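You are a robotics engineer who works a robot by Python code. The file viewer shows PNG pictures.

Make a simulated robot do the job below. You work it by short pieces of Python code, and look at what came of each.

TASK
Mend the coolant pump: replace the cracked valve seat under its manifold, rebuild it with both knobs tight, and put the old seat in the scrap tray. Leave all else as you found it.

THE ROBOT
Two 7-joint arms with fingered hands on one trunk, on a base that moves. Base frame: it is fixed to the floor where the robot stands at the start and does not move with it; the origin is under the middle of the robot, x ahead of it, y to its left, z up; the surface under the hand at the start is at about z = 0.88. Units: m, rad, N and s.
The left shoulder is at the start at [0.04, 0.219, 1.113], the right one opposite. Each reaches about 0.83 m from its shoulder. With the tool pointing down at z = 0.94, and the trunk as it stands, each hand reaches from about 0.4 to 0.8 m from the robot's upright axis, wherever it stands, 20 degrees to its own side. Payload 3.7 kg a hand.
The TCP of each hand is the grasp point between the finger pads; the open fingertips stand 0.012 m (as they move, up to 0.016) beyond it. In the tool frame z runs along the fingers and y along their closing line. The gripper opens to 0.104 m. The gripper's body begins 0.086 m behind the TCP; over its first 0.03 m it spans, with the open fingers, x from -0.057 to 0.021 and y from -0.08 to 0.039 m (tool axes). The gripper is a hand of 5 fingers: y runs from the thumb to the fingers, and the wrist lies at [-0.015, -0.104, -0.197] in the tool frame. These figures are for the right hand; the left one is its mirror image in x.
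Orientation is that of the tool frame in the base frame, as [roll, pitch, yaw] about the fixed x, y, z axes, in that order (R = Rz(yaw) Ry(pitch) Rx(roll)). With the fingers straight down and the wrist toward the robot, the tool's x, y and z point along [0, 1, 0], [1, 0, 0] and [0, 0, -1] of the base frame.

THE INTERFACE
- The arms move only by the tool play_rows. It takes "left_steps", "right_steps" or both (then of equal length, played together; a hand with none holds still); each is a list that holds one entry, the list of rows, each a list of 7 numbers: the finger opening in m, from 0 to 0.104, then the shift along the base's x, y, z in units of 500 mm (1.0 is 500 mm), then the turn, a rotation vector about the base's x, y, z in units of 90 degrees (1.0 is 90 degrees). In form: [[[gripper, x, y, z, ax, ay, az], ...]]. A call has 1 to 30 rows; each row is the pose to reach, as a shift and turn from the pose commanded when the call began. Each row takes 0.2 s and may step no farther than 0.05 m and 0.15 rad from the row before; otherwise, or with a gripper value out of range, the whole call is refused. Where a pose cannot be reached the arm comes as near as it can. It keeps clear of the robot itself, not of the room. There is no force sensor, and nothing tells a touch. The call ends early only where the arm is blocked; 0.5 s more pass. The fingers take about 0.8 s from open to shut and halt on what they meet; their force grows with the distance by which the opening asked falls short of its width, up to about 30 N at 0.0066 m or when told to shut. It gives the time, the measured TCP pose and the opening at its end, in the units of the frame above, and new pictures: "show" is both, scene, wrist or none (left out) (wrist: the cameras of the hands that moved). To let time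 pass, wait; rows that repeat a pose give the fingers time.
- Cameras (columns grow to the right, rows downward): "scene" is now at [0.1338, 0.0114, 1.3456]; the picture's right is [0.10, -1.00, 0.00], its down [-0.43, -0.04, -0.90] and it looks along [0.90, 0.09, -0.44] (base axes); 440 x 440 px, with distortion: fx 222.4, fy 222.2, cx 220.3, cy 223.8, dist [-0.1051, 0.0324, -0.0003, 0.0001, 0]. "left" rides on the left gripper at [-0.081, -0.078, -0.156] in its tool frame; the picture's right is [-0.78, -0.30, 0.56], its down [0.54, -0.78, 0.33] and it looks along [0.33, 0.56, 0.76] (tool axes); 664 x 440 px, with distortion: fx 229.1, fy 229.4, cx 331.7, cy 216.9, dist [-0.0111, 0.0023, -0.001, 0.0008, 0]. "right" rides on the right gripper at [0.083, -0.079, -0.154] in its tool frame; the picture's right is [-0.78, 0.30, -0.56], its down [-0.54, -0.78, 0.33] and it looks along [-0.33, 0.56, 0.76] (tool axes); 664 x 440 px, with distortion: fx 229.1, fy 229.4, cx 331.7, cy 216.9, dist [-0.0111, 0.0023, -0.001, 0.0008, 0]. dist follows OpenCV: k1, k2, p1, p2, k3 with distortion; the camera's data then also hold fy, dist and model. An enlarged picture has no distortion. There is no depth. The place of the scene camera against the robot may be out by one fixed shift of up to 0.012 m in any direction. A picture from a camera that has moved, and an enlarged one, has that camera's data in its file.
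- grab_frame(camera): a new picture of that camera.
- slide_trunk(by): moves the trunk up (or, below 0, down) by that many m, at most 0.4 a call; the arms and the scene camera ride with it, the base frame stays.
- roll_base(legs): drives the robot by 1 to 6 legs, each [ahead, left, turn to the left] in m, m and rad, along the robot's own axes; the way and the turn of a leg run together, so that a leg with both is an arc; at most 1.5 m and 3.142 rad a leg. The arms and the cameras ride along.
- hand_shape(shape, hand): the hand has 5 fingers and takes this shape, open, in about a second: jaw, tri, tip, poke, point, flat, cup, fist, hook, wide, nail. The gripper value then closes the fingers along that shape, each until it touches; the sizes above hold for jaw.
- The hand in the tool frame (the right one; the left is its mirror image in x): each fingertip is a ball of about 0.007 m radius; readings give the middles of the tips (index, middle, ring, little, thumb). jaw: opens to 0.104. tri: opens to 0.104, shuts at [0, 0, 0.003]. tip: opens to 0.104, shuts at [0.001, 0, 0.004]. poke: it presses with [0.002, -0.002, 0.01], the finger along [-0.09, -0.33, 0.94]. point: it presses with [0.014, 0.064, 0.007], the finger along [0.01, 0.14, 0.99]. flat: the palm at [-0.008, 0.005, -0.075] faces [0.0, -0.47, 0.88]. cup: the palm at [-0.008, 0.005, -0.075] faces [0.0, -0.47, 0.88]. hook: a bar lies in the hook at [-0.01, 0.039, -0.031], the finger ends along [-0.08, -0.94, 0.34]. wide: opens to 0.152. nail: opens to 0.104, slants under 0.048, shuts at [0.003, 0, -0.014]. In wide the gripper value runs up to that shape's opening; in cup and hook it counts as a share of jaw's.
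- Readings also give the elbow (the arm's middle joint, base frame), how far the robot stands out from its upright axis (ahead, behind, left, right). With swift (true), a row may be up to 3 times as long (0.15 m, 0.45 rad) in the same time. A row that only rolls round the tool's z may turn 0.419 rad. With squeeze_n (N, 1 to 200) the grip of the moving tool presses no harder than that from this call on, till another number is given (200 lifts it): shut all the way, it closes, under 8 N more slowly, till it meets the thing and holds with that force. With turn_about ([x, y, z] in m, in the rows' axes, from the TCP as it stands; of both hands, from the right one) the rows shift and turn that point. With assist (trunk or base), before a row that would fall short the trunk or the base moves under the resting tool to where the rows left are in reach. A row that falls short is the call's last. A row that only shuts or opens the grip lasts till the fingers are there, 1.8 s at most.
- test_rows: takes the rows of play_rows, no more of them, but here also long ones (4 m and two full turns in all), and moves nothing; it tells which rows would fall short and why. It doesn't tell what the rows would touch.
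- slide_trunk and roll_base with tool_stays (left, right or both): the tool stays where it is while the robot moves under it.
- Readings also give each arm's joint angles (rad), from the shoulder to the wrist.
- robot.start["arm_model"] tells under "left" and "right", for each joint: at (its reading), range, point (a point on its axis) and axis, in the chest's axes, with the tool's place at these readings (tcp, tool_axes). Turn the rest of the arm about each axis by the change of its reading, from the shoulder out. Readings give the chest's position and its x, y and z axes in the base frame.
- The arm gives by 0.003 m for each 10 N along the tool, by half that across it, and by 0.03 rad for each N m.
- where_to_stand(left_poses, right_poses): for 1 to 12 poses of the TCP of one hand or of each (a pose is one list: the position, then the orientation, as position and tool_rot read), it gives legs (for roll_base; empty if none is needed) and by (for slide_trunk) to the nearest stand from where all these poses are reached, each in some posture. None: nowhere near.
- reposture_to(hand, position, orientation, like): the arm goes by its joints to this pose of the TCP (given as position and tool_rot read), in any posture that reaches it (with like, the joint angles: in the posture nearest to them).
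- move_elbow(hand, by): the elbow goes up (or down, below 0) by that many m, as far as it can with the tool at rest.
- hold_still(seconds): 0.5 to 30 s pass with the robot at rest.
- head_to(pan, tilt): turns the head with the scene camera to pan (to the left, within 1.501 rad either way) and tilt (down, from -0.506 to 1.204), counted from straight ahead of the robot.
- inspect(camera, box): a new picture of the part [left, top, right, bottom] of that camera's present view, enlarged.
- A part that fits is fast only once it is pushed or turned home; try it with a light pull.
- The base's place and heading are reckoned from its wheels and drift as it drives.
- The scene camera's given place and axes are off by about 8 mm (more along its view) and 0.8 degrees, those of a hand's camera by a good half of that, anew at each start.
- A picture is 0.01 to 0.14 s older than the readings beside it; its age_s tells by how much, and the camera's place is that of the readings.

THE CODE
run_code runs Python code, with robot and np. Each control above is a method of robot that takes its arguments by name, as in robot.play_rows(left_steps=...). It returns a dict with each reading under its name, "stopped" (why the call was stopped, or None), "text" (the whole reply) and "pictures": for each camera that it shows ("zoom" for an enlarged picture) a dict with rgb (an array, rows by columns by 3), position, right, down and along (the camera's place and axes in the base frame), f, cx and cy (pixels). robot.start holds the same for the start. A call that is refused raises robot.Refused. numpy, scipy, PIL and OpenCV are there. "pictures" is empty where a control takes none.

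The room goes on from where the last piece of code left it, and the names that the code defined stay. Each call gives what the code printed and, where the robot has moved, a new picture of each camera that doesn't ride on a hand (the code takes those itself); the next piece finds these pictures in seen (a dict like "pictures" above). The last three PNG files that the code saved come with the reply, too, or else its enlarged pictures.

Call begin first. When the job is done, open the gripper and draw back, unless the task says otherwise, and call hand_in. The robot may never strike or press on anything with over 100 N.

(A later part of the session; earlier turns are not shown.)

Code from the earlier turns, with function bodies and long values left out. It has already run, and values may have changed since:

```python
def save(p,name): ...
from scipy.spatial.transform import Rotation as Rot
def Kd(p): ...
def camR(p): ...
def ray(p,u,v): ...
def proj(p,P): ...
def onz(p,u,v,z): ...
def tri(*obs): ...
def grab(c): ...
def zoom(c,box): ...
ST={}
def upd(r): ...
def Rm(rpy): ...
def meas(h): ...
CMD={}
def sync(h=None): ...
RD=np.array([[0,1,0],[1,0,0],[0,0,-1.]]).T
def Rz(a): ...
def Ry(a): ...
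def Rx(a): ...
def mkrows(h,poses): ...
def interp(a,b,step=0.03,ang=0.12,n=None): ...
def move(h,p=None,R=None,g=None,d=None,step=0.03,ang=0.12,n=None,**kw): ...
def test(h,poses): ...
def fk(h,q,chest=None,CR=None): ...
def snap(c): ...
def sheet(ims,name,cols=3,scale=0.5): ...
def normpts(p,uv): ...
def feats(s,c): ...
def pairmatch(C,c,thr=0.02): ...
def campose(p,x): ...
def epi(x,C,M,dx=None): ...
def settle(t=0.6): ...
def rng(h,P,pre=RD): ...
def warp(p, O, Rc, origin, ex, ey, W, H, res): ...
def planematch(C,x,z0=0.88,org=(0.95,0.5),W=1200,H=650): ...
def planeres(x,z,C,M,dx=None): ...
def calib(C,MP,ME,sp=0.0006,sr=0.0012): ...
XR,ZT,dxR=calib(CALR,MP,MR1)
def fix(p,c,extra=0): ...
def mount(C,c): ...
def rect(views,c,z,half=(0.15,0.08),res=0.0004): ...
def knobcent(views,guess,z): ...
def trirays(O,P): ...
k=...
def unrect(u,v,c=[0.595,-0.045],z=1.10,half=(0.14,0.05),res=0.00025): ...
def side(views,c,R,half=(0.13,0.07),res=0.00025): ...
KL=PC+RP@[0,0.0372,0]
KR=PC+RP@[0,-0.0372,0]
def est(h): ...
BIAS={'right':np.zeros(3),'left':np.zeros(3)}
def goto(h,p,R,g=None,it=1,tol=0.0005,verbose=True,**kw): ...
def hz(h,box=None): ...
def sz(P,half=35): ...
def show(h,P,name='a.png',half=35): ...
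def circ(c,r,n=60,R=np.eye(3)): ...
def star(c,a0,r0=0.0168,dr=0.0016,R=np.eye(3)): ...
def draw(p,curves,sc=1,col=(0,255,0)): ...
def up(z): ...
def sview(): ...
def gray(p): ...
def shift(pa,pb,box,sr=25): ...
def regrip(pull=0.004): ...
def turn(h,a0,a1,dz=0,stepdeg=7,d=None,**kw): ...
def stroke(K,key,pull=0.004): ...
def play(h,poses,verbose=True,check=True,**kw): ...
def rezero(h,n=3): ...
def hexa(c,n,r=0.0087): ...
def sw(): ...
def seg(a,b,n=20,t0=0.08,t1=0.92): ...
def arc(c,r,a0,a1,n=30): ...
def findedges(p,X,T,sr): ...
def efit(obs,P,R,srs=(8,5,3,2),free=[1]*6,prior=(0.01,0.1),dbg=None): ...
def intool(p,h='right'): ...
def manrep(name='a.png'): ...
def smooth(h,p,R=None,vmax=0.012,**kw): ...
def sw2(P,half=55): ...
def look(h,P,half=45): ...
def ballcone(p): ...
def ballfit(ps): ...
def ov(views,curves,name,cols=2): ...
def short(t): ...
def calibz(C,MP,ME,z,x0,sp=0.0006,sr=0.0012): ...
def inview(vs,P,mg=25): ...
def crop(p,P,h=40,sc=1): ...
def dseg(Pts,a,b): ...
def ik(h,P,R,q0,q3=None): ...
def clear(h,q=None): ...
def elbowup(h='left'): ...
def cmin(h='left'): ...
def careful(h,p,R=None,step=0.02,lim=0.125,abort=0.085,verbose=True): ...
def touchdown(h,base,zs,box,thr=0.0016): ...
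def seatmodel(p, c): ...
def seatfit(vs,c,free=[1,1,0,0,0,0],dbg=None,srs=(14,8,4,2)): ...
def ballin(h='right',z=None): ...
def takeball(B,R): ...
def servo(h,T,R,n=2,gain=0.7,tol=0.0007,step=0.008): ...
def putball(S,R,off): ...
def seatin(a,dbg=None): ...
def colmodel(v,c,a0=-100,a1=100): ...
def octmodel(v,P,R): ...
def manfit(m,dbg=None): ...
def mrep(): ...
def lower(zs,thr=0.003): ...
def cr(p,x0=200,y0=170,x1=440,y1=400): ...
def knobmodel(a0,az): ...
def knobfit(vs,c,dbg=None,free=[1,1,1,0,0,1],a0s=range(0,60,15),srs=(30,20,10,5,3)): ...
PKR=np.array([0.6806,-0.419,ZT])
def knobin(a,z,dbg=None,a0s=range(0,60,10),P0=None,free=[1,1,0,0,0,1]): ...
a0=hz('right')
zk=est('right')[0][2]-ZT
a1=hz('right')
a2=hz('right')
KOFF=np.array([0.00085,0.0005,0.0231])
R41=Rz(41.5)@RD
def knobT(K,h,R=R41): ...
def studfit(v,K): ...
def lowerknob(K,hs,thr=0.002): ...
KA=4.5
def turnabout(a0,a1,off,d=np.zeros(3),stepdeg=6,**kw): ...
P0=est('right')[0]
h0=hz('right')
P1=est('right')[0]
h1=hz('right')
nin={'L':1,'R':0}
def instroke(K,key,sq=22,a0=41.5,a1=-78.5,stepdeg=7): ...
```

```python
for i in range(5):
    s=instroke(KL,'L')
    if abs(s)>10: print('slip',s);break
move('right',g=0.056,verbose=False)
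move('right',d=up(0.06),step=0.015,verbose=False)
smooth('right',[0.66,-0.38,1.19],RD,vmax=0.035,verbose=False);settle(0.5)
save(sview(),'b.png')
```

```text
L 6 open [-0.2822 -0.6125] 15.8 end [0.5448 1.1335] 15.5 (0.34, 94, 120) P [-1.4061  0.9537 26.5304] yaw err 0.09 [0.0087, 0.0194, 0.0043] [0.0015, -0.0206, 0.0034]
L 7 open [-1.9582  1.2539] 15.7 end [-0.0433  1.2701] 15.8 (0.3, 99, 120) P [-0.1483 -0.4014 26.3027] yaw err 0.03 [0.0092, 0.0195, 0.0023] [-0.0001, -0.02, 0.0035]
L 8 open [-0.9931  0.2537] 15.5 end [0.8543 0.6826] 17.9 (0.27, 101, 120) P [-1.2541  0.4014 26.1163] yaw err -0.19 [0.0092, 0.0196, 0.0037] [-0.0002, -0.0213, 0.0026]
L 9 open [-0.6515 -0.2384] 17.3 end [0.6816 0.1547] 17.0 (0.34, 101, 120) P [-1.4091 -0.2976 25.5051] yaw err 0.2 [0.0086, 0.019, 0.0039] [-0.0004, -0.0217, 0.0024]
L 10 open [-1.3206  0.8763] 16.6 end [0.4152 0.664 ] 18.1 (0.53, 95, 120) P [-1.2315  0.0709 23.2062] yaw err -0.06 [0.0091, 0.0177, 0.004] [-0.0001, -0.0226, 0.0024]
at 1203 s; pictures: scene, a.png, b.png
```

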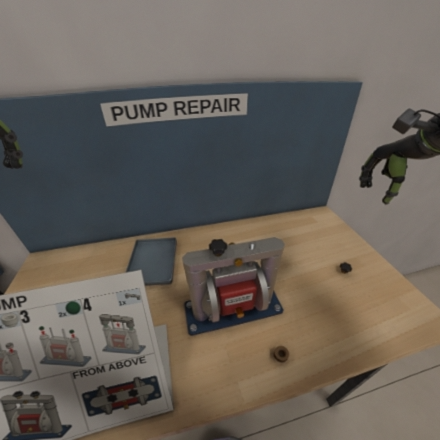

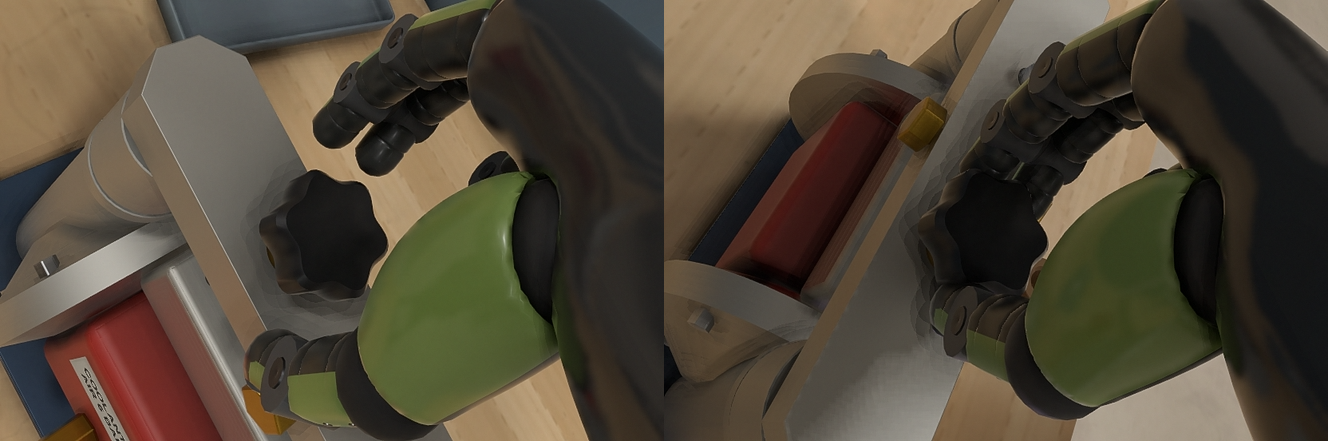

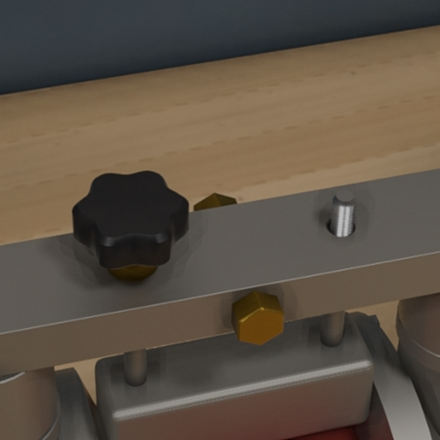

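```python
RK=Rz(12)@RD
print(short(test('right',[(PKR+up(0.2),RK,0.056),(PKR+up(0.024),RK,0.056)])))
smooth('right',PKR+up(0.08),RK,vmax=0.03,verbose=False)
servo('right',PKR+up(0.045),RK,n=1,step=0.015)
servo('right',PKR+up(0.0240),RK,n=2,step=0.007)
zk=est('right')[0][2]-ZT;a0=hz('right');k=knobin(a0,zk);print(zk,k)
move('right',d=RK@np.array([k[0][0]*1e-3-0.0005,k[0][1]*1e-3,0])*0.8,g=0.042,verbose=False)
move('right',g=0.0,squeeze_n=15);settle(0.6)
zk=est('right')[0][2]-ZT;a1=hz('right');print(zk,knobin(a1,zk),ST['right_fingertips'])
move('right',d=up(0.012),step=0.003,verbose=False);settle(0.6)
a2=hz('right');k=knobin(a2,zk);print(k);KOFF=k[0]*1e-3;KA=k[1]
sheet([a0['rgb'],a2['rgb']],'a.png',cols=2,scale=1)
```

```text
1:joint 7 at its end (1 is at 
Traceback (most recent call last):
  File "code119", line 4, in <module>
    smooth('right',PKR+up(0.08),RK,vmax=0.03,verbose=False)
    ~~~~~~^^^^^^^^^^^^^^^^^^^^^^^^^^^^^^^^^^^^^^^^^^^^^^^^^
  File "code59", line 7, in smooth
    return play(h,[(c[0]+(p-c[0])*s(i/n),Rot.from_rotvec(rv*s(i/n)).as_matrix()@c[1],c[2]) for i in range(1,n+1)],**kw)
  File "code47", line 8, in play
    if 'every row' not in t: raise RuntimeError('REACH '+t)
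                             ^^^^^^^^^^^^^^^^^^^^^^^^^^^^^^
RuntimeError: REACH right hand would fall short: row 10, 11, 12 (row 10: joint 7 at its end (1 is at the shoulder); short by 0.019 m and 0.035 rad; another posture of the arm reaches the last pose; with assist the robot looks for a place from which the rows are in reach)
right fingertips at the last pose, as now bent (base frame): [[0.712, -0.404, 0.957], [0.715, -0.42, 0.957], [0.678, -0.445, 1.015], [0.679, -0.456, 1.022], [0.644, -0.426, 0.957]]
at 1203 s; pictures: scene
```

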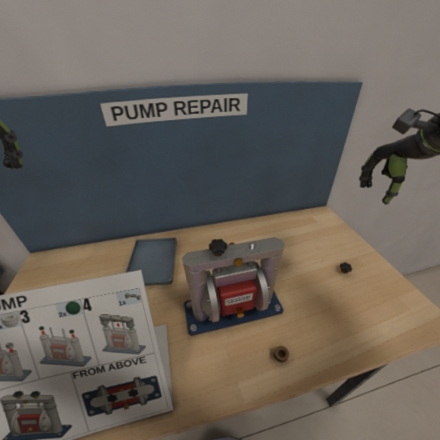

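```python
RK=Rz(-46)@RD
smooth('right',PKR+up(0.2),RK,vmax=0.03,verbose=False)
smooth('right',PKR+up(0.08),RK,vmax=0.03,verbose=False)
servo('right',PKR+up(0.045),RK,n=1,step=0.015)
servo('right',PKR+up(0.0240),RK,n=2,step=0.007)
zk=est('right')[0][2]-ZT;a0=hz('right');k=knobin(a0,zk);print(zk,k)
move('right',d=RK@np.array([k[0][0]*1e-3-0.0005,k[0][1]*1e-3,0])*0.8,g=0.042,verbose=False)
move('right',g=0.0,squeeze_n=15);settle(0.6)
zk=est('right')[0][2]-ZT;a1=hz('right');print(zk,knobin(a1,zk),ST['right_fingertips'])
move('right',d=up(0.012),step=0.003,verbose=False);settle(0.6)
a2=hz('right');k=knobin(a2,zk);print(k);KOFF=k[0]*1e-3;KA=k[1]
sheet([a0['rgb'],a2['rgb']],'a.png',cols=2,scale=1)
```

```text
servo err [-0.38    0.2987 -0.3447] bias [-0.9615 -1.2624  0.7995]
servo err [ 0.0389  0.3776 -0.1643] bias [-1.4944 -0.0405  1.0169]
0.0238357424788187 (array([-0.6162, -0.4109, 23.8357]), np.float64(1.3), (0.3, 106, 120))
right at [ 0.6798 -0.42    0.904 ] err [-0.0014 -0.0007  0.0013] rerr [0.0004 0.0018 0.0041] gap 0.0294 t 1214.7
0.02420691545377096 (array([ 0.6333, -0.9125, 24.2069]), np.float64(0.0), (0.35, 94, 120)) [[0.0088, 0.0199, 0.0043], [-0.0073, 0.0193, 0.0033], [-0.0244, -0.0068, -0.0624], [-0.0365, -0.0071, -0.0677], [0.0013, -0.0218, 0.003]]
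(array([ 0.5104, -0.9423, 24.2069]), np.float64(59.7), (0.45, 89, 120))
at 1217 s; pictures: scene, a.png
```

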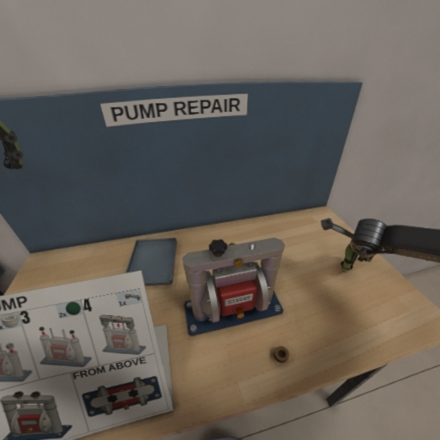

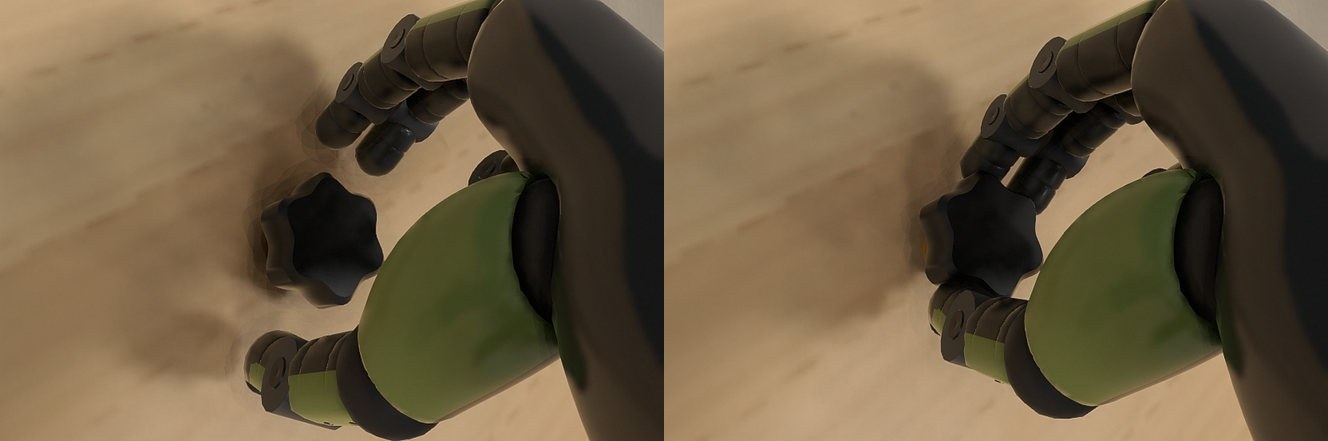

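```python
move('right',d=up(0.03),step=0.015,verbose=False)
smooth('right',[0.66,-0.36,1.19],Rz(-20)@RD,vmax=0.025,verbose=False)
smooth('right',KR+up(0.088),R41,vmax=0.025,verbose=False)
k=knobin(hz('right'),KOFF[2],a0s=(KA,));print(k);KOFF=k[0]*1e-3
servo('right',knobT(KR,0.04),R41,n=1,gain=0.6,step=0.008)
servo('right',knobT(KR,0.019),R41,n=3,gain=0.5,step=0.005)
a,b=show('right',KR+up(0.02),half=20)
```

```text
(array([ 0.5641, -0.8961, 24.2069]), np.float64(59.5), (0.36, 74, 120))
servo err [ 0.5481  0.194  -0.5078] bias [-1.8655 -1.3717  0.4857]
servo err [-0.8668  0.4797  0.0148] bias [ 0.2321 -0.976   0.4513]
at 1234 s; pictures: scene, a.png
```

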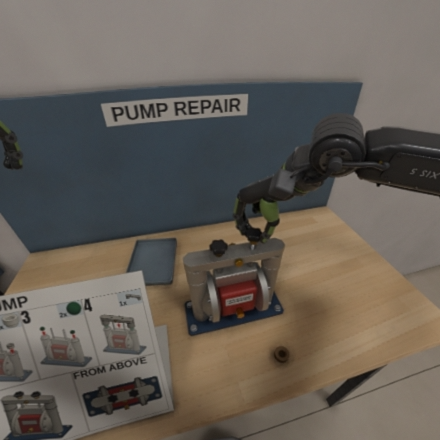

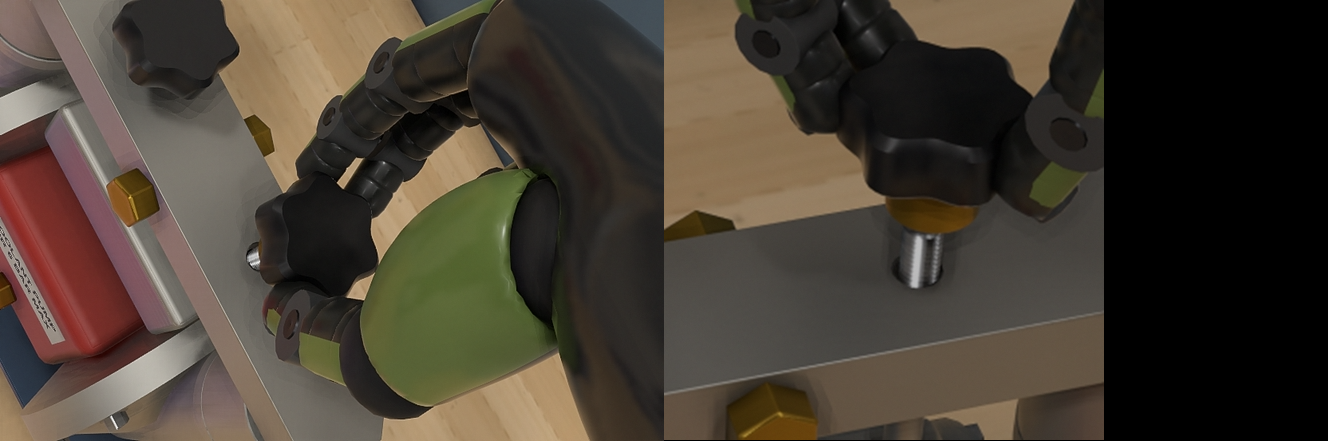

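```python
move('right',d=[0.0004,0.0010,0],verbose=False);settle(0.5);save(sz(KR+up(0.02),20),'b.png')
a,b=lowerknob(KR,(0.016,0.014,0.012,0.010,0.008,0.006,0.004,0.002))
```

```text
0.016 [-2.3607 -0.2191 16.1841] (array([ 0.8767, -0.8872, 24.2069]), np.float64(0.5), (0.39, 78, 120))
0.014 [-1.136   0.6527 15.9156] (array([ 0.8627, -0.9187, 24.2069]), np.float64(0.6), (0.38, 75, 120))
0.012 [-1.6093  1.3537 13.8563] (array([ 0.6398, -0.6337, 24.2069]), np.float64(1.6), (0.36, 78, 120))
0.01 [-1.5175  1.5747 13.5071] (array([ 0.5348, -0.6222, 24.2069]), np.float64(1.7), (0.35, 78, 120))
blocked
at 1239 s; pictures: scene, b.png, a.png
```

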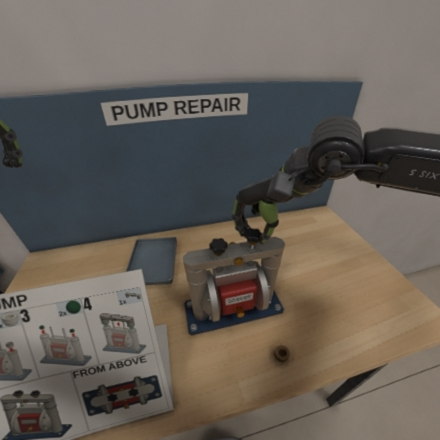

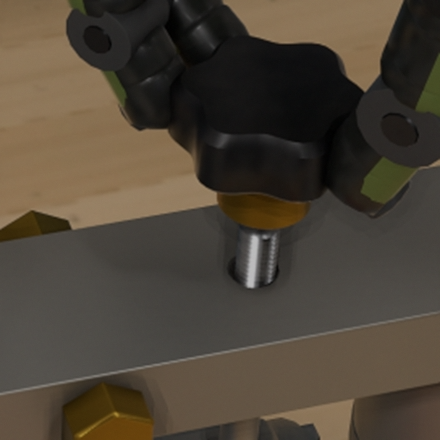

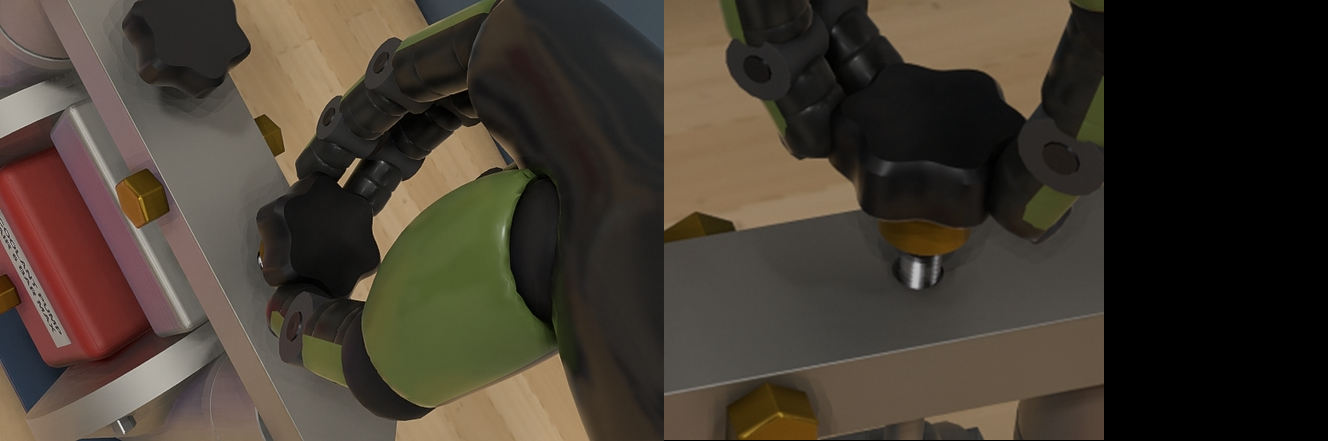

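```python
move('right',d=[0,0,0.005],verbose=False,n=2)
move('right',d=[0.0022,0,0],verbose=False,n=2);settle(0.5);print((est('right')[0]-knobT(KR,0))*1e3)
a,b=lowerknob(KR,(0.013,0.011,0.009,0.007,0.005,0.003,0.002),thr=0.0025)
```

```text
[-0.2927  1.9498 15.1892]
0.013 [ 0.8909  0.5104 14.1472] (array([ 1.4001, -1.2671, 24.2069]), np.float64(59.9), (0.44, 74, 120))
0.011 [ 1.1582  1.105  11.0371] (array([ 1.2204, -1.395 , 24.2069]), np.float64(0.2), (0.4, 76, 120))
0.009 [ 1.1422  0.4549 11.2028] (array([ 0.8187, -1.4159, 24.2069]), np.float64(59.5), (0.38, 75, 120))
0.007 [0.5794 1.6077 7.6106] (array([ 0.6394, -1.2188, 24.2069]), np.float64(2.8), (0.4, 80, 120))
0.005 [0.8187 2.0715 4.8806] (array([ 0.1913, -1.5363, 24.2069]), np.float64(2.1), (0.38, 81, 120))
0.003 [0.7546 1.9414 4.5649] (array([ 0.2133, -1.1908, 24.2069]), np.float64(1.6), (0.43, 80, 120))
0.002 [0.7451 1.9276 4.7011] (array([ 0.2476, -1.1947, 24.2069]), np.float64(1.6), (0.39, 85, 120))
blocked
at 1250 s; pictures: scene, a.png
```

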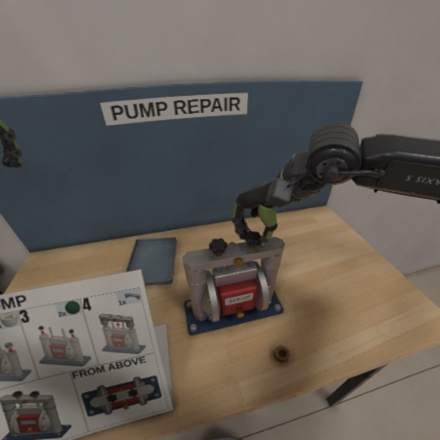

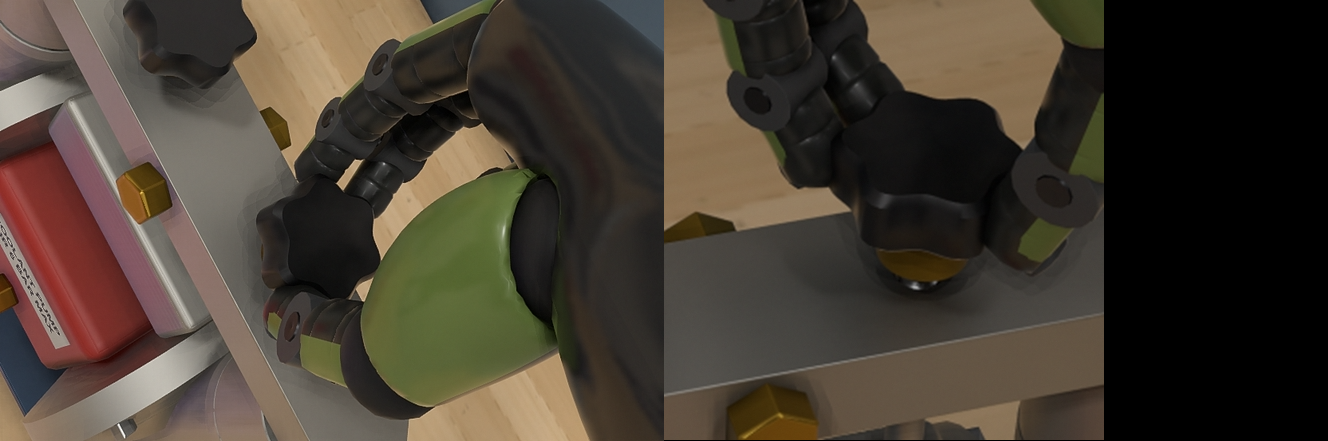

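```python
move('right',d=[0,0,0.0005],verbose=False,squeeze_n=20)
turnabout(41.5,-78.5,[0.0003,-0.0012],d=[-0.0003,-0.0008,-0.0004],stepdeg=5);settle(0.5)
P0=est('right')[0];h0=hz('right');print((P0-KR)*1e3,knobin(h0,KOFF[2]))
move('right',d=up(0.0065),n=3,verbose=False);settle(0.5)
P1=est('right')[0];h1=hz('right');print((P1-P0)*1e3,shift(h0,h1,(120,280,200,360)))
sheet([h0['rgb'],h1['rgb']],'a.png',cols=2,scale=1)
```

```text
right at [ 0.6002 -0.0821  1.129 ] err [-0.0022 -0.0002  0.0013] rerr [-0.0045 -0.0009 -0.0047] gap 0.0269 t 1256.1
[-0.6447 -0.1793 27.721 ] (array([ 0.3637, -0.508 , 24.2069]), np.float64(1.1), (0.35, 96, 120))
[ 0.2108 -0.7025  2.1037] (array([-1. ,  0.7]), 1.0)
at 1258 s; pictures: scene, a.png
```

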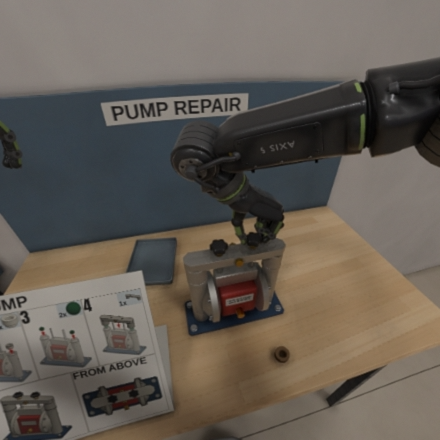

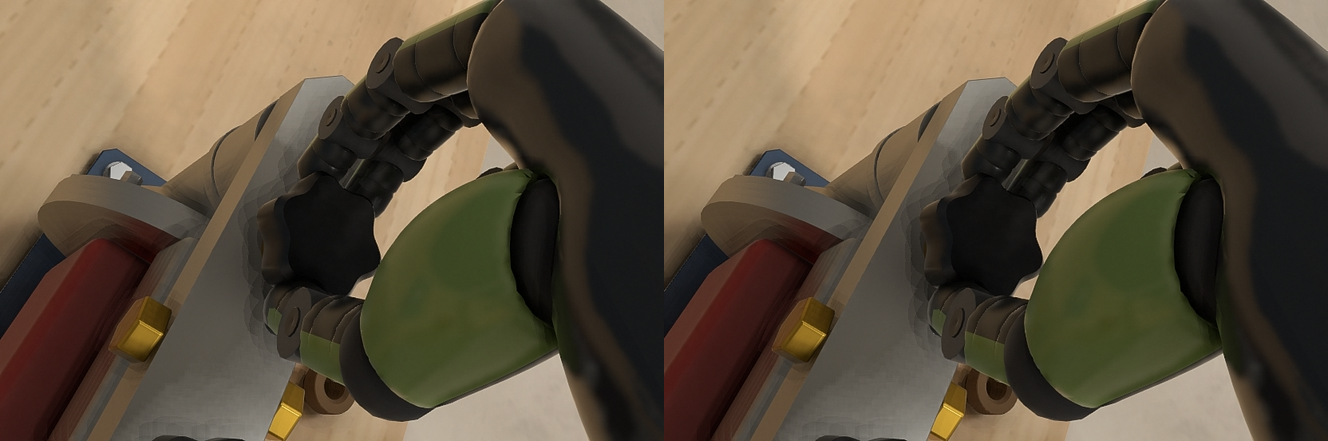

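```python
nin['R']=1
move('right',d=up(-0.0035),verbose=False)
BIAS['right']=np.array([-0.0010,-0.0005,0.0006])
for i in range(9):
    s=instroke(KR,'R')
    if abs(s)>10: print('slip',s);break
save(sview(),'b.png')
```

```text
R 2 open [0.4612 0.7752] 59.8 end [0.0778 0.0695] 4.0 (0.23, 97, 120) P [ 0.1     0.3166 28.093 ] yaw err -0.26 [0.0092, 0.0191, 0.0042] [-0.0007, -0.0211, 0.0036]
R 3 open [-0.4419  1.5924] 3.3 end [-0.1105 -0.1165] 5.2 (0.24, 96, 120) P [-0.3853  0.0655 27.8246] yaw err 0.04 [0.0089, 0.0192, 0.0042] [0.0004, -0.0214, 0.0031]
R 4 open [0.2399 1.1842] 4.1 end [-0.1747 -0.3154] 10.0 (0.3, 107, 120) P [ 0.3215  0.561  27.2135] yaw err -0.27 [0.009, 0.0189, 0.0038] [-0.0014, -0.0207, 0.0035]
R 5 open [-0.4434  2.8968] 8.4 end [0.0625 0.5395] 12.2 (0.29, 101, 120) P [-0.3316  1.6547 26.5482] yaw err -0.18 [0.0092, 0.0194, 0.0038] [-0.0014, -0.0213, 0.0022]
R 6 open [0.2409 0.4871] 12.1 end [0.367  0.4546] 13.4 (0.42, 97, 120) P [-0.7734  0.9896 25.9893] yaw err -0.24 [0.0089, 0.0193, 0.0039] [-0.0001, -0.0219, 0.003]
R 7 open [-1.549   1.3785] 13.6 end [0.3775 0.5034] 16.7 (0.28, 98, 120) P [-0.8919  1.0447 26.5086] yaw err -0.04 [0.0092, 0.0192, 0.0042] [-0.0009, -0.0208, 0.0028]
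R 8 open [0.0775 0.8293] 15.1 end [0.7393 0.3333] 16.8 (0.34, 99, 120) P [-0.4476  1.042  26.3755] yaw err 0.16 [0.0089, 0.0189, 0.0035] [0.0, -0.0213, 0.0035]
R 9 open [-0.157   0.3279] 16.7 end [0.7939 0.7193] 16.3 (0.28, 98, 120) P [-1.5197  1.1468 24.8085] yaw err 0.1 [0.0084, 0.0184, 0.0037] [-0.0001, -0.0209, 0.0032]
R 10 open [-0.0212  0.5154] 16.2 end [0.2556 0.8406] 17.5 (0.3, 102, 120) P [-1.0046  1.588  25.3393] yaw err -0.01 [0.0073, 0.0191, 0.004] [-0.0016, -0.0197, 0.0031]
at 1371 s; pictures: scene, a.png, b.png
```

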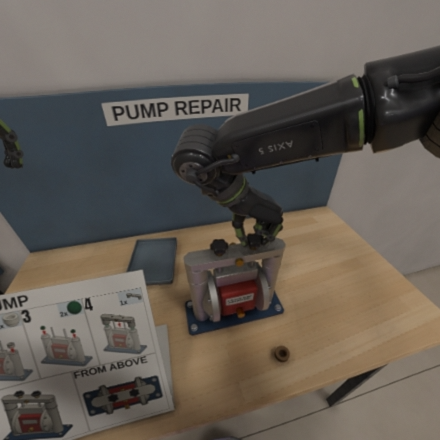

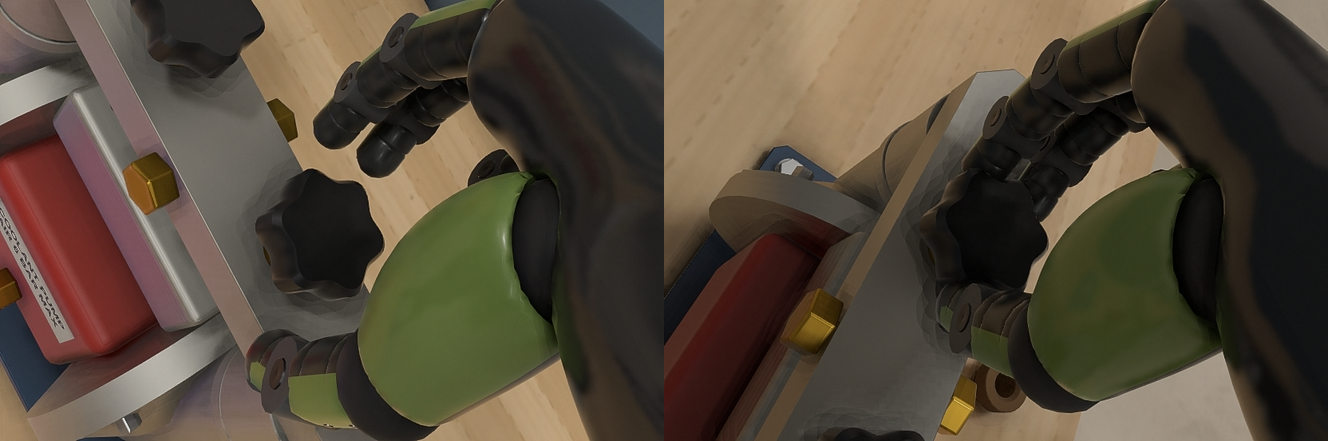

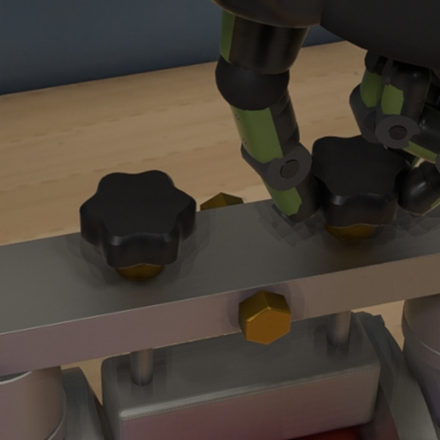

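```python
def finestroke(K,key,sq=25,a0=41.5,a1=-78.5,st=15,maxlag=18):
    z=0.0243
    move('right',g=0.056,verbose=False)
    cur=np.degrees(Rot.from_matrix(CMD['right'][1]@RD.T).as_rotvec()[2])
    turn('right',cur,a0,stepdeg=12,d=K+up(z)-BIAS['right']-CMD['right'][0],verbose=False)
    settle(0.5);e=est('right')[0]-(K+up(z));BIAS['right']=BIAS['right']+0.5*e
    ho=hz('right');ko=knobin(ho,0.0243);print(key,'open',ko,'abs',round((ko[1]+a0+30)%60,1))
    move('right',p=K+up(z)-BIAS['right'],g=0.042,verbose=False)
    move('right',g=0.0,squeeze_n=sq,verbose=False)
    a=a0;lag=0;prev=ko[1]
    while a>a1+0.1:
        turn('right',a,a-st,d=np.array([0.0004,-0.0008,-0.0003])*st/120,stepdeg=5,verbose=False);a-=st;settle(0.5)
        h=hz('right');k=knobin(h,0.0243);lag+=(k[1]-prev+25)%60-25;prev=k[1];P,R=est('right')
        print('  psi',a,'lag',round(lag,1),k[0][:2],k[2],'yaw err',round(np.degrees(Rot.from_matrix(R@CMD['right'][1].T).as_rotvec()[2]),2),ST['right_fingertips'][0],ST['right_fingertips'][1],ST['right_fingertips'][4])
        if lag>maxlag: break
    sheet([ho['rgb'],h['rgb']],'a.png',cols=2,scale=1);return lag,a
lag,a=finestroke(KR,'R')
if lag<18: lag,a=finestroke(KR,'R')
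```

```text
R open (array([ 1.4416,  0.3381, 24.3   ]), np.float64(16.8), (0.32, 98, 120)) abs 28.3
  psi 26.5 lag 2.4 [0.5595 1.1926] (0.48, 94, 120) yaw err -0.24 [0.0089, 0.0191, 0.0035] [-0.0077, 0.0191, 0.0046] [-0.0006, -0.0198, 0.0032]
  psi 11.5 lag 0.7 [1.0333 0.9196] (0.47, 97, 120) yaw err -0.07 [0.0089, 0.0191, 0.0035] [-0.0077, 0.0191, 0.0046] [-0.0001, -0.0205, 0.0026]
  psi -3.5 lag -3.2 [1.9525 0.9513] (0.39, 93, 120) yaw err -0.2 [0.0087, 0.0199, 0.0039] [-0.0077, 0.0191, 0.0046] [0.0019, -0.0201, 0.0031]
  psi -18.5 lag -2.3 [1.4585 1.3684] (0.39, 102, 120) yaw err -0.12 [0.0087, 0.0199, 0.0039] [-0.0086, 0.0181, 0.0033] [0.0014, -0.0206, 0.0026]
  psi -33.5 lag -0.7 [0.9269 1.2804] (0.49, 91, 120) yaw err 0.12 [0.0091, 0.0189, 0.0032] [-0.0086, 0.0181, 0.0033] [-0.0001, -0.0203, 0.0031]
  psi -48.5 lag 0.4 [1.0752 1.0157] (0.23, 99, 120) yaw err 0.27 [0.0087, 0.0191, 0.0043] [-0.0086, 0.0179, 0.0033] [-0.0001, -0.0203, 0.0031]
  psi -63.5 lag -0.1 [1.2003 0.8121] (0.26, 102, 120) yaw err -0.1 [0.0087, 0.0191, 0.0043] [-0.0086, 0.0179, 0.0033] [-0.0001, -0.0203, 0.0031]
  psi -78.5 lag -0.7 [1.0261 0.7917] (0.31, 103, 120) yaw err -0.05 [0.0079, 0.0198, 0.0039] [-0.0086, 0.0179, 0.0033] [-0.0001, -0.0203, 0.0031]
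R open (array([ 0.3305,  1.9442, 24.3   ]), np.float64(15.6), (0.48, 99, 120)) abs 27.1
  psi 26.5 lag 2.8 [0.4123 1.5607] (0.46, 101, 120) yaw err 0.09 [0.0103, 0.0193, 0.0036] [-0.0104, 0.0188, 0.0035] [-0.0004, -0.0195, 0.0029]
  psi 11.5 lag 0.6 [1.2282 1.2763] (0.33, 98, 120) yaw err 0.15 [0.0103, 0.0193, 0.0036] [-0.0092, 0.0176, 0.0039] [0.0002, -0.0191, 0.0031]
  psi -3.5 lag 0.1 [1.4022 1.0439] (0.31, 96, 120) yaw err 0.14 [0.0092, 0.0188, 0.0043] [-0.0092, 0.0176, 0.0039] [0.0007, -0.019, 0.0036]
  psi -18.5 lag 2.1 [1.8518 0.807 ] (0.29, 102, 120) yaw err -0.25 [0.0098, 0.019, 0.0038] [-0.0099, 0.018, 0.0044] [-0.0008, -0.0199, 0.0038]
  psi -33.5 lag 2.7 [1.8085 0.4784] (0.31, 100, 120) yaw err 0.08 [0.0095, 0.0183, 0.0045] [-0.0087, 0.0178, 0.0041] [-0.0001, -0.0215, 0.002]
  psi -48.5 lag 3.0 [1.835  0.0979] (0.25, 98, 120) yaw err -0.08 [0.0095, 0.0183, 0.0045] [-0.0087, 0.0178, 0.0041] [-0.0001, -0.0215, 0.002]
  psi -63.5 lag -0.8 [1.8165 0.1667] (0.26, 86, 120) yaw err -0.05 [0.0089, 0.0198, 0.0037] [-0.0087, 0.0178, 0.0041] [0.0007, -0.0213, 0.0028]
  psi -78.5 lag -0.9 [ 1.5365 -0.0447] (0.34, 97, 120) yaw err -0.12 [0.0089, 0.0198, 0.0037] [-0.0087, 0.0178, 0.0041] [0.0007, -0.0213, 0.0028]
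at 1412 s; pictures: scene, a.png
```

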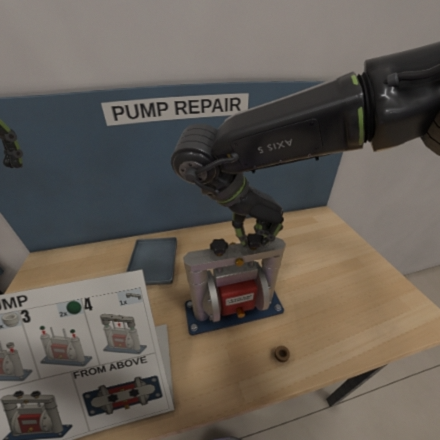

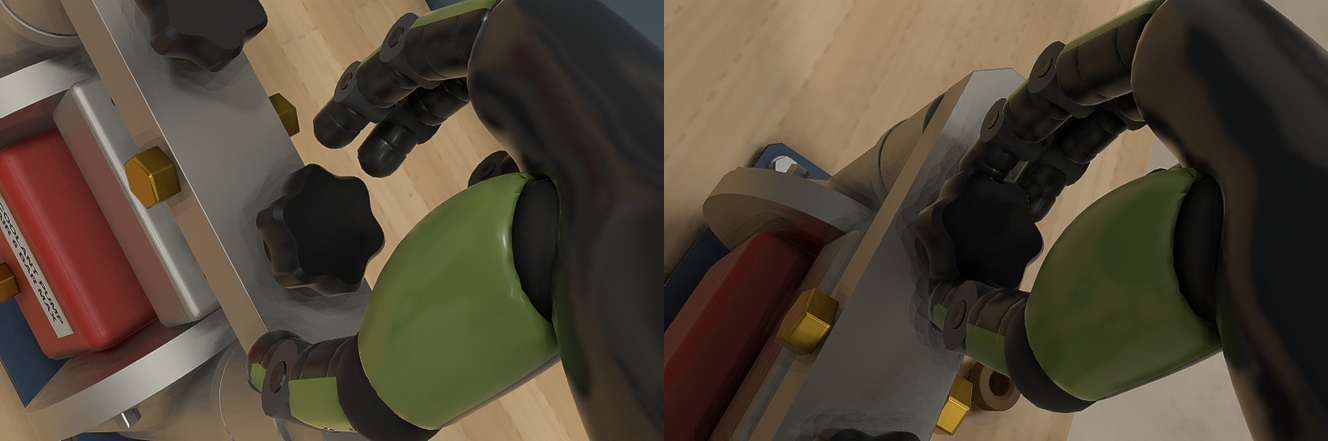

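```python
lag,a=finestroke(KR,'R',st=10)
```

```text
R open (array([ 0.5166, -0.4157, 24.3   ]), np.float64(14.4), (0.29, 105, 120)) abs 25.9
  psi 31.5 lag 4.2 [1.1268 0.5077] (0.36, 90, 120) yaw err 0.12 [0.0099, 0.0198, 0.0043] [-0.0072, 0.0195, 0.003] [-0.001, -0.02, 0.0031]
  psi 21.5 lag -0.4 [1.8113 0.7012] (0.28, 97, 120) yaw err 0.09 [0.0079, 0.02, 0.0039] [-0.0091, 0.0199, 0.003] [0.0009, -0.0202, 0.0028]
  psi 11.5 lag -0.4 [1.9145 0.7039] (0.25, 97, 120) yaw err 0.17 [0.0079, 0.02, 0.0039] [-0.0089, 0.0188, 0.0035] [0.0009, -0.0202, 0.0028]
  psi 1.5 lag 1.4 [1.3826 0.4437] (0.4, 98, 120) yaw err -0.12 [0.0079, 0.02, 0.0039] [-0.0088, 0.0194, 0.0028] [0.0, -0.0198, 0.0043]
  psi -8.5 lag 3.9 [0.7121 0.3682] (0.3, 96, 120) yaw err 0.15 [0.0081, 0.0195, 0.0041] [-0.0088, 0.0194, 0.0028] [-0.0022, -0.0203, 0.0037]
  psi -18.5 lag 4.9 [0.7099 0.6836] (0.26, 102, 120) yaw err -0.03 [0.0081, 0.0195, 0.0041] [-0.0093, 0.0194, 0.0047] [-0.0022, -0.0203, 0.0037]
  psi -28.5 lag 3.4 [1.3025 0.5954] (0.28, 97, 120) yaw err 0.28 [0.0081, 0.0195, 0.0041] [-0.0089, 0.0193, 0.0038] [-0.0008, -0.0201, 0.0029]
  psi -38.5 lag 4.0 [2.3091 0.4922] (0.22, 99, 120) yaw err 0.24 [0.0097, 0.0196, 0.0036] [-0.0084, 0.0187, 0.003] [-0.0006, -0.0202, 0.0028]
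  psi -48.5 lag 6.5 [1.5916 0.5403] (0.27, 100, 120) yaw err 0.15 [0.0091, 0.0187, 0.0044] [-0.0088, 0.0194, 0.0036] [-0.0009, -0.0197, 0.0034]
  psi -58.5 lag 6.3 [1.5794 0.4832] (0.28, 96, 120) yaw err 0.32 [0.0091, 0.0187, 0.0044] [-0.0093, 0.0178, 0.0035] [-0.0009, -0.0197, 0.0034]
  psi -68.5 lag 5.4 [1.3406 0.0828] (0.3, 100, 120) yaw err 0.47 [0.008, 0.0188, 0.0046] [-0.0096, 0.0174, 0.0033] [-0.0005, -0.0218, 0.0033]
  psi -78.5 lag 7.2 [ 0.9215 -0.0345] (0.25, 88, 120) yaw err 0.7 [0.008, 0.0188, 0.0046] [-0.0096, 0.0174, 0.0033] [-0.0005, -0.0218, 0.0033]
at 1435 s; pictures: scene, a.png
```

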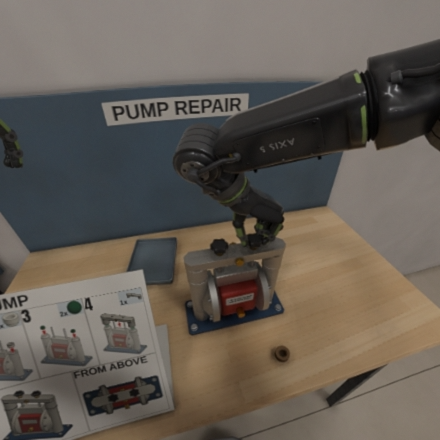

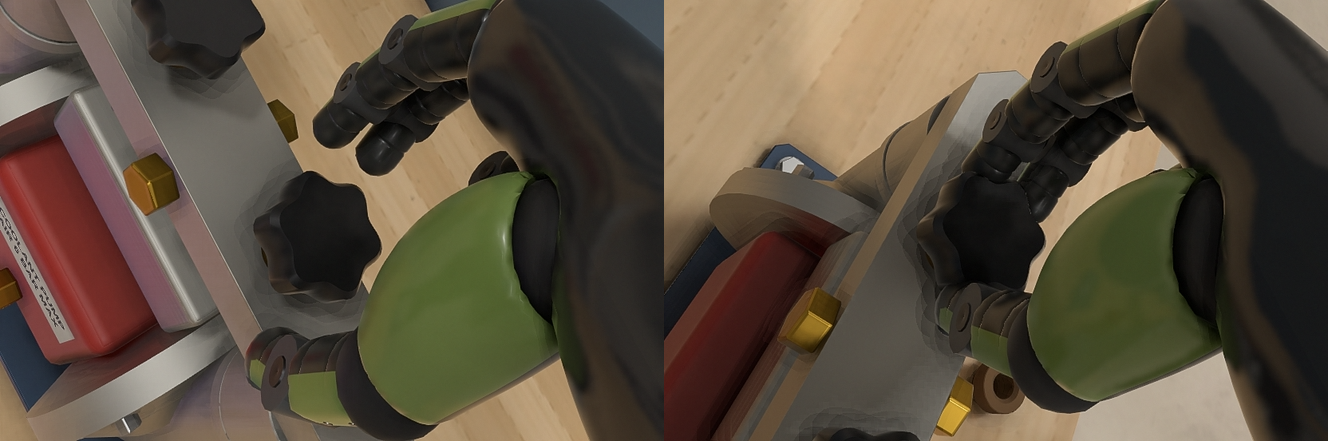

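```python
def hop(K):
    move('right',g=0.056,verbose=False)
    move('right',d=up(0.035),step=0.012,verbose=False)
    move('right',p=K+up(0.06)-BIAS['right'],R=R41,step=0.02,ang=0.14,verbose=False)
    servo('right',K+up(0.04),R41,n=1,step=0.012)
    move('right',p=K+up(0.0245)-BIAS['right'],step=0.008,verbose=False)
hop(KL)
lag,a=finestroke(KL,'L',st=20)
if lag<18: lag,a=finestroke(KL,'L',st=20)
if lag<18: lag,a=finestroke(KL,'L',st=15)
```

```text
servo err [-1.0253  0.4743 -1.6133] bias [-2.2652 -0.6865  2.276 ]
L open (array([-1.6908,  1.2104, 24.3   ]), np.float64(16.3), (0.61, 86, 120)) abs 27.8
  psi 21.5 lag 3.5 [0.117  1.7337] (0.44, 93, 120) yaw err -0.23 [0.0108, 0.0179, 0.0043] [-0.0095, 0.0187, 0.0034] [-0.0008, -0.0201, 0.0024]
  psi 1.5 lag 2.1 [0.5783 0.5153] (0.26, 89, 120) yaw err -0.35 [0.0099, 0.0183, 0.004] [-0.0087, 0.0189, 0.0043] [0.0001, -0.0222, 0.0029]
  psi -18.5 lag 0.8 [0.6315 0.4526] (0.45, 98, 120) yaw err -0.09 [0.0092, 0.0177, 0.004] [-0.0092, 0.0172, 0.0041] [0.0004, -0.0216, 0.0029]
  psi -38.5 lag 1.8 [0.4366 0.1624] (0.28, 94, 120) yaw err -0.07 [0.0092, 0.0177, 0.004] [-0.0092, 0.0172, 0.0041] [0.0004, -0.0216, 0.0029]
  psi -58.5 lag 1.9 [0.0468 0.3424] (0.23, 98, 120) yaw err -0.11 [0.0075, 0.0176, 0.0054] [-0.0092, 0.0172, 0.0041] [0.0004, -0.0212, 0.0031]
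  psi -78.5 lag 3.9 [-0.1544  0.1413] (0.33, 99, 120) yaw err 0.1 [0.0092, 0.0185, 0.0047] [-0.0092, 0.0172, 0.0041] [-0.0009, -0.0212, 0.0034]
L open (array([-1.5275,  0.0739, 24.3   ]), np.float64(19.2), (0.35, 93, 120)) abs 30.7
  psi 21.5 lag 1.1 [0.3776 1.5959] (0.48, 94, 120) yaw err -0.15 [0.0089, 0.0195, 0.0049] [-0.0096, 0.0186, 0.0026] [-0.0005, -0.0202, 0.0033]
  psi 1.5 lag 0.2 [0.6885 0.9777] (0.37, 92, 120) yaw err -0.29 [0.01, 0.0194, 0.0038] [-0.0086, 0.0177, 0.003] [0.0, -0.0203, 0.0031]
  psi -18.5 lag -2.0 [0.8447 0.707 ] (0.37, 95, 120) yaw err -0.34 [0.0075, 0.0188, 0.0045] [-0.0097, 0.0183, 0.0027] [0.0013, -0.0208, 0.0032]
  psi -38.5 lag -0.5 [1.2604 0.0598] (0.27, 92, 120) yaw err -0.07 [0.0091, 0.0183, 0.0042] [-0.0076, 0.0179, 0.004] [0.0008, -0.0206, 0.0028]
  psi -58.5 lag 1.7 [0.4991 0.0478] (0.26, 97, 120) yaw err -0.1 [0.0091, 0.0183, 0.0042] [-0.0092, 0.0184, 0.0042] [-0.0011, -0.0208, 0.0031]
  psi -78.5 lag -0.3 [1.1601 0.6282] (0.32, 97, 120) yaw err 0.1 [0.0093, 0.0193, 0.0036] [-0.0092, 0.0184, 0.0042] [0.0006, -0.0205, 0.0032]
L open (array([ 0.1379,  0.2606, 24.3   ]), np.float64(18.0), (0.32, 97, 120)) abs 29.5
  psi 26.5 lag 0.7 [-0.8511  0.8432] (0.41, 95, 120) yaw err 0.04 [0.009, 0.0184, 0.004] [-0.0088, 0.0186, 0.0043] [-0.0001, -0.0225, 0.0022]
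  psi 11.5 lag 2.6 [-0.7167  0.7495] (0.46, 95, 120) yaw err 0.16 [0.0088, 0.0182, 0.0037] [-0.0088, 0.0186, 0.0043] [-0.0007, -0.0219, 0.0024]
  psi -3.5 lag -1.6 [0.4045 0.6649] (0.48, 90, 120) yaw err 0.17 [0.0091, 0.0193, 0.0044] [-0.0095, 0.0181, 0.004] [0.0011, -0.0216, 0.0026]
  psi -18.5 lag -0.4 [0.0539 0.8169] (0.47, 97, 120) yaw err 0.21 [0.0091, 0.0193, 0.0044] [-0.0096, 0.0173, 0.0045] [-0.0004, -0.0205, 0.003]
  psi -33.5 lag 2.9 [-0.4372  0.7375] (0.52, 94, 120) yaw err -0.05 [0.0087, 0.018, 0.004] [-0.0096, 0.0173, 0.0045] [-0.0006, -0.0217, 0.003]
  psi -48.5 lag 5.2 [-0.6459  0.3715] (0.24, 92, 120) yaw err 0.42 [0.0087, 0.018, 0.004] [-0.0102, 0.018, 0.0042] [-0.0015, -0.0224, 0.0022]
  psi -63.5 lag 6.2 [-0.7128  0.3082] (0.26, 84, 120) yaw err 0.65 [0.0087, 0.018, 0.004] [-0.0089, 0.019, 0.0043] [-0.0015, -0.0224, 0.0022]
  psi -78.5 lag 5.3 [-0.0868  0.4726] (0.42, 94, 120) yaw err 0.52 [0.0087, 0.018, 0.004] [-0.009, 0.0176, 0.004] [-0.0009, -0.0223, 0.0032]
at 1495 s; pictures: scene, a.png
```

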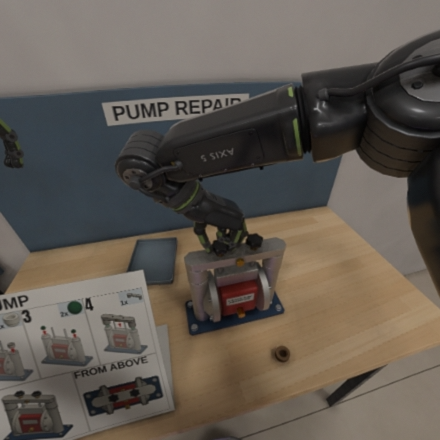

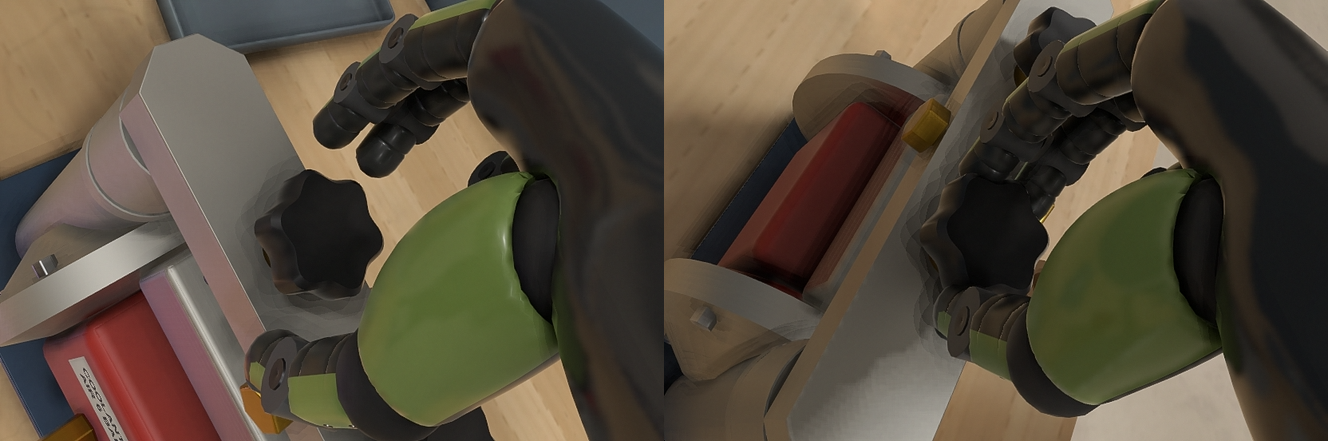

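```python
lag,a=finestroke(KL,'L',sq=30,st=10,maxlag=22)
```

```text
L open (array([-0.3963,  0.1405, 24.3   ]), np.float64(25.5), (0.27, 96, 120)) abs 37.0
  psi 31.5 lag 9.8 [-1.6179  1.646 ] (0.51, 93, 120) yaw err 0.57 [0.0103, 0.0179, 0.0029] [-0.0084, 0.0196, 0.0032] [-0.005, -0.0215, 0.0022]
  psi 21.5 lag 12.2 [-1.701   1.1906] (0.36, 91, 120) yaw err 0.79 [0.0103, 0.0179, 0.0029] [-0.0094, 0.0188, 0.0024] [-0.0026, -0.0222, 0.0018]
  psi 11.5 lag -7.3 [-1.6868  1.2412] (0.52, 52, 120) yaw err 1.02 [0.0091, 0.0158, 0.0029] [-0.0107, 0.0204, 0.0022] [0.0033, -0.0189, 0.0022]
  psi 1.5 lag -4.4 [-2.6941  0.8938] (0.51, 48, 120) yaw err 0.99 [0.009, 0.0147, 0.0027] [-0.0058, 0.0219, 0.0031] [-0.0013, -0.0194, 0.0019]
  psi -8.5 lag -4.9 [-2.8193  0.8412] (0.59, 58, 120) yaw err 1.08 [0.009, 0.0147, 0.0027] [-0.0093, 0.0209, 0.0025] [-0.0015, -0.018, 0.0026]
  psi -18.5 lag -3.0 [-2.6343  0.6673] (0.71, 50, 120) yaw err 1.18 [0.009, 0.0147, 0.0027] [-0.0093, 0.0209, 0.0025] [-0.0011, -0.0184, 0.0021]
  psi -28.5 lag -5.9 [-3.2161  0.6565] (0.59, 46, 120) yaw err 1.36 [0.009, 0.0147, 0.0027] [-0.0093, 0.0209, 0.0025] [-0.0011, -0.0184, 0.0021]
  psi -38.5 lag -29.2 [-0.8237  2.2314] (0.74, 50, 120) yaw err 1.21 [0.0106, 0.0144, 0.0026] [-0.007, 0.0215, 0.003] [-0.0011, -0.0184, 0.0021]
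  psi -48.5 lag -3.3 [-2.7495  0.0942] (0.55, 52, 120) yaw err 1.42 [0.0102, 0.0135, 0.0027] [-0.007, 0.0215, 0.003] [-0.0007, -0.0195, 0.0018]
  psi -58.5 lag -0.4 [-3.5092 -0.0534] (0.54, 48, 120) yaw err 1.46 [0.0093, 0.0144, 0.0029] [-0.007, 0.0215, 0.003] [-0.0022, -0.0204, 0.0023]
  psi -68.5 lag -15.1 [-2.69    0.2047] (0.24, 46, 120) yaw err 0.83 [0.0078, 0.0138, 0.003] [-0.008, 0.0223, 0.0044] [-0.0048, -0.0191, 0.0018]
  psi -78.5 lag 0.3 [-2.1332  0.5021] (0.62, 36, 120) yaw err 1.01 [0.0077, 0.0125, 0.0022] [-0.008, 0.0223, 0.0044] [-0.0098, -0.019, 0.001]
at 1518 s; pictures: scene, a.png
```

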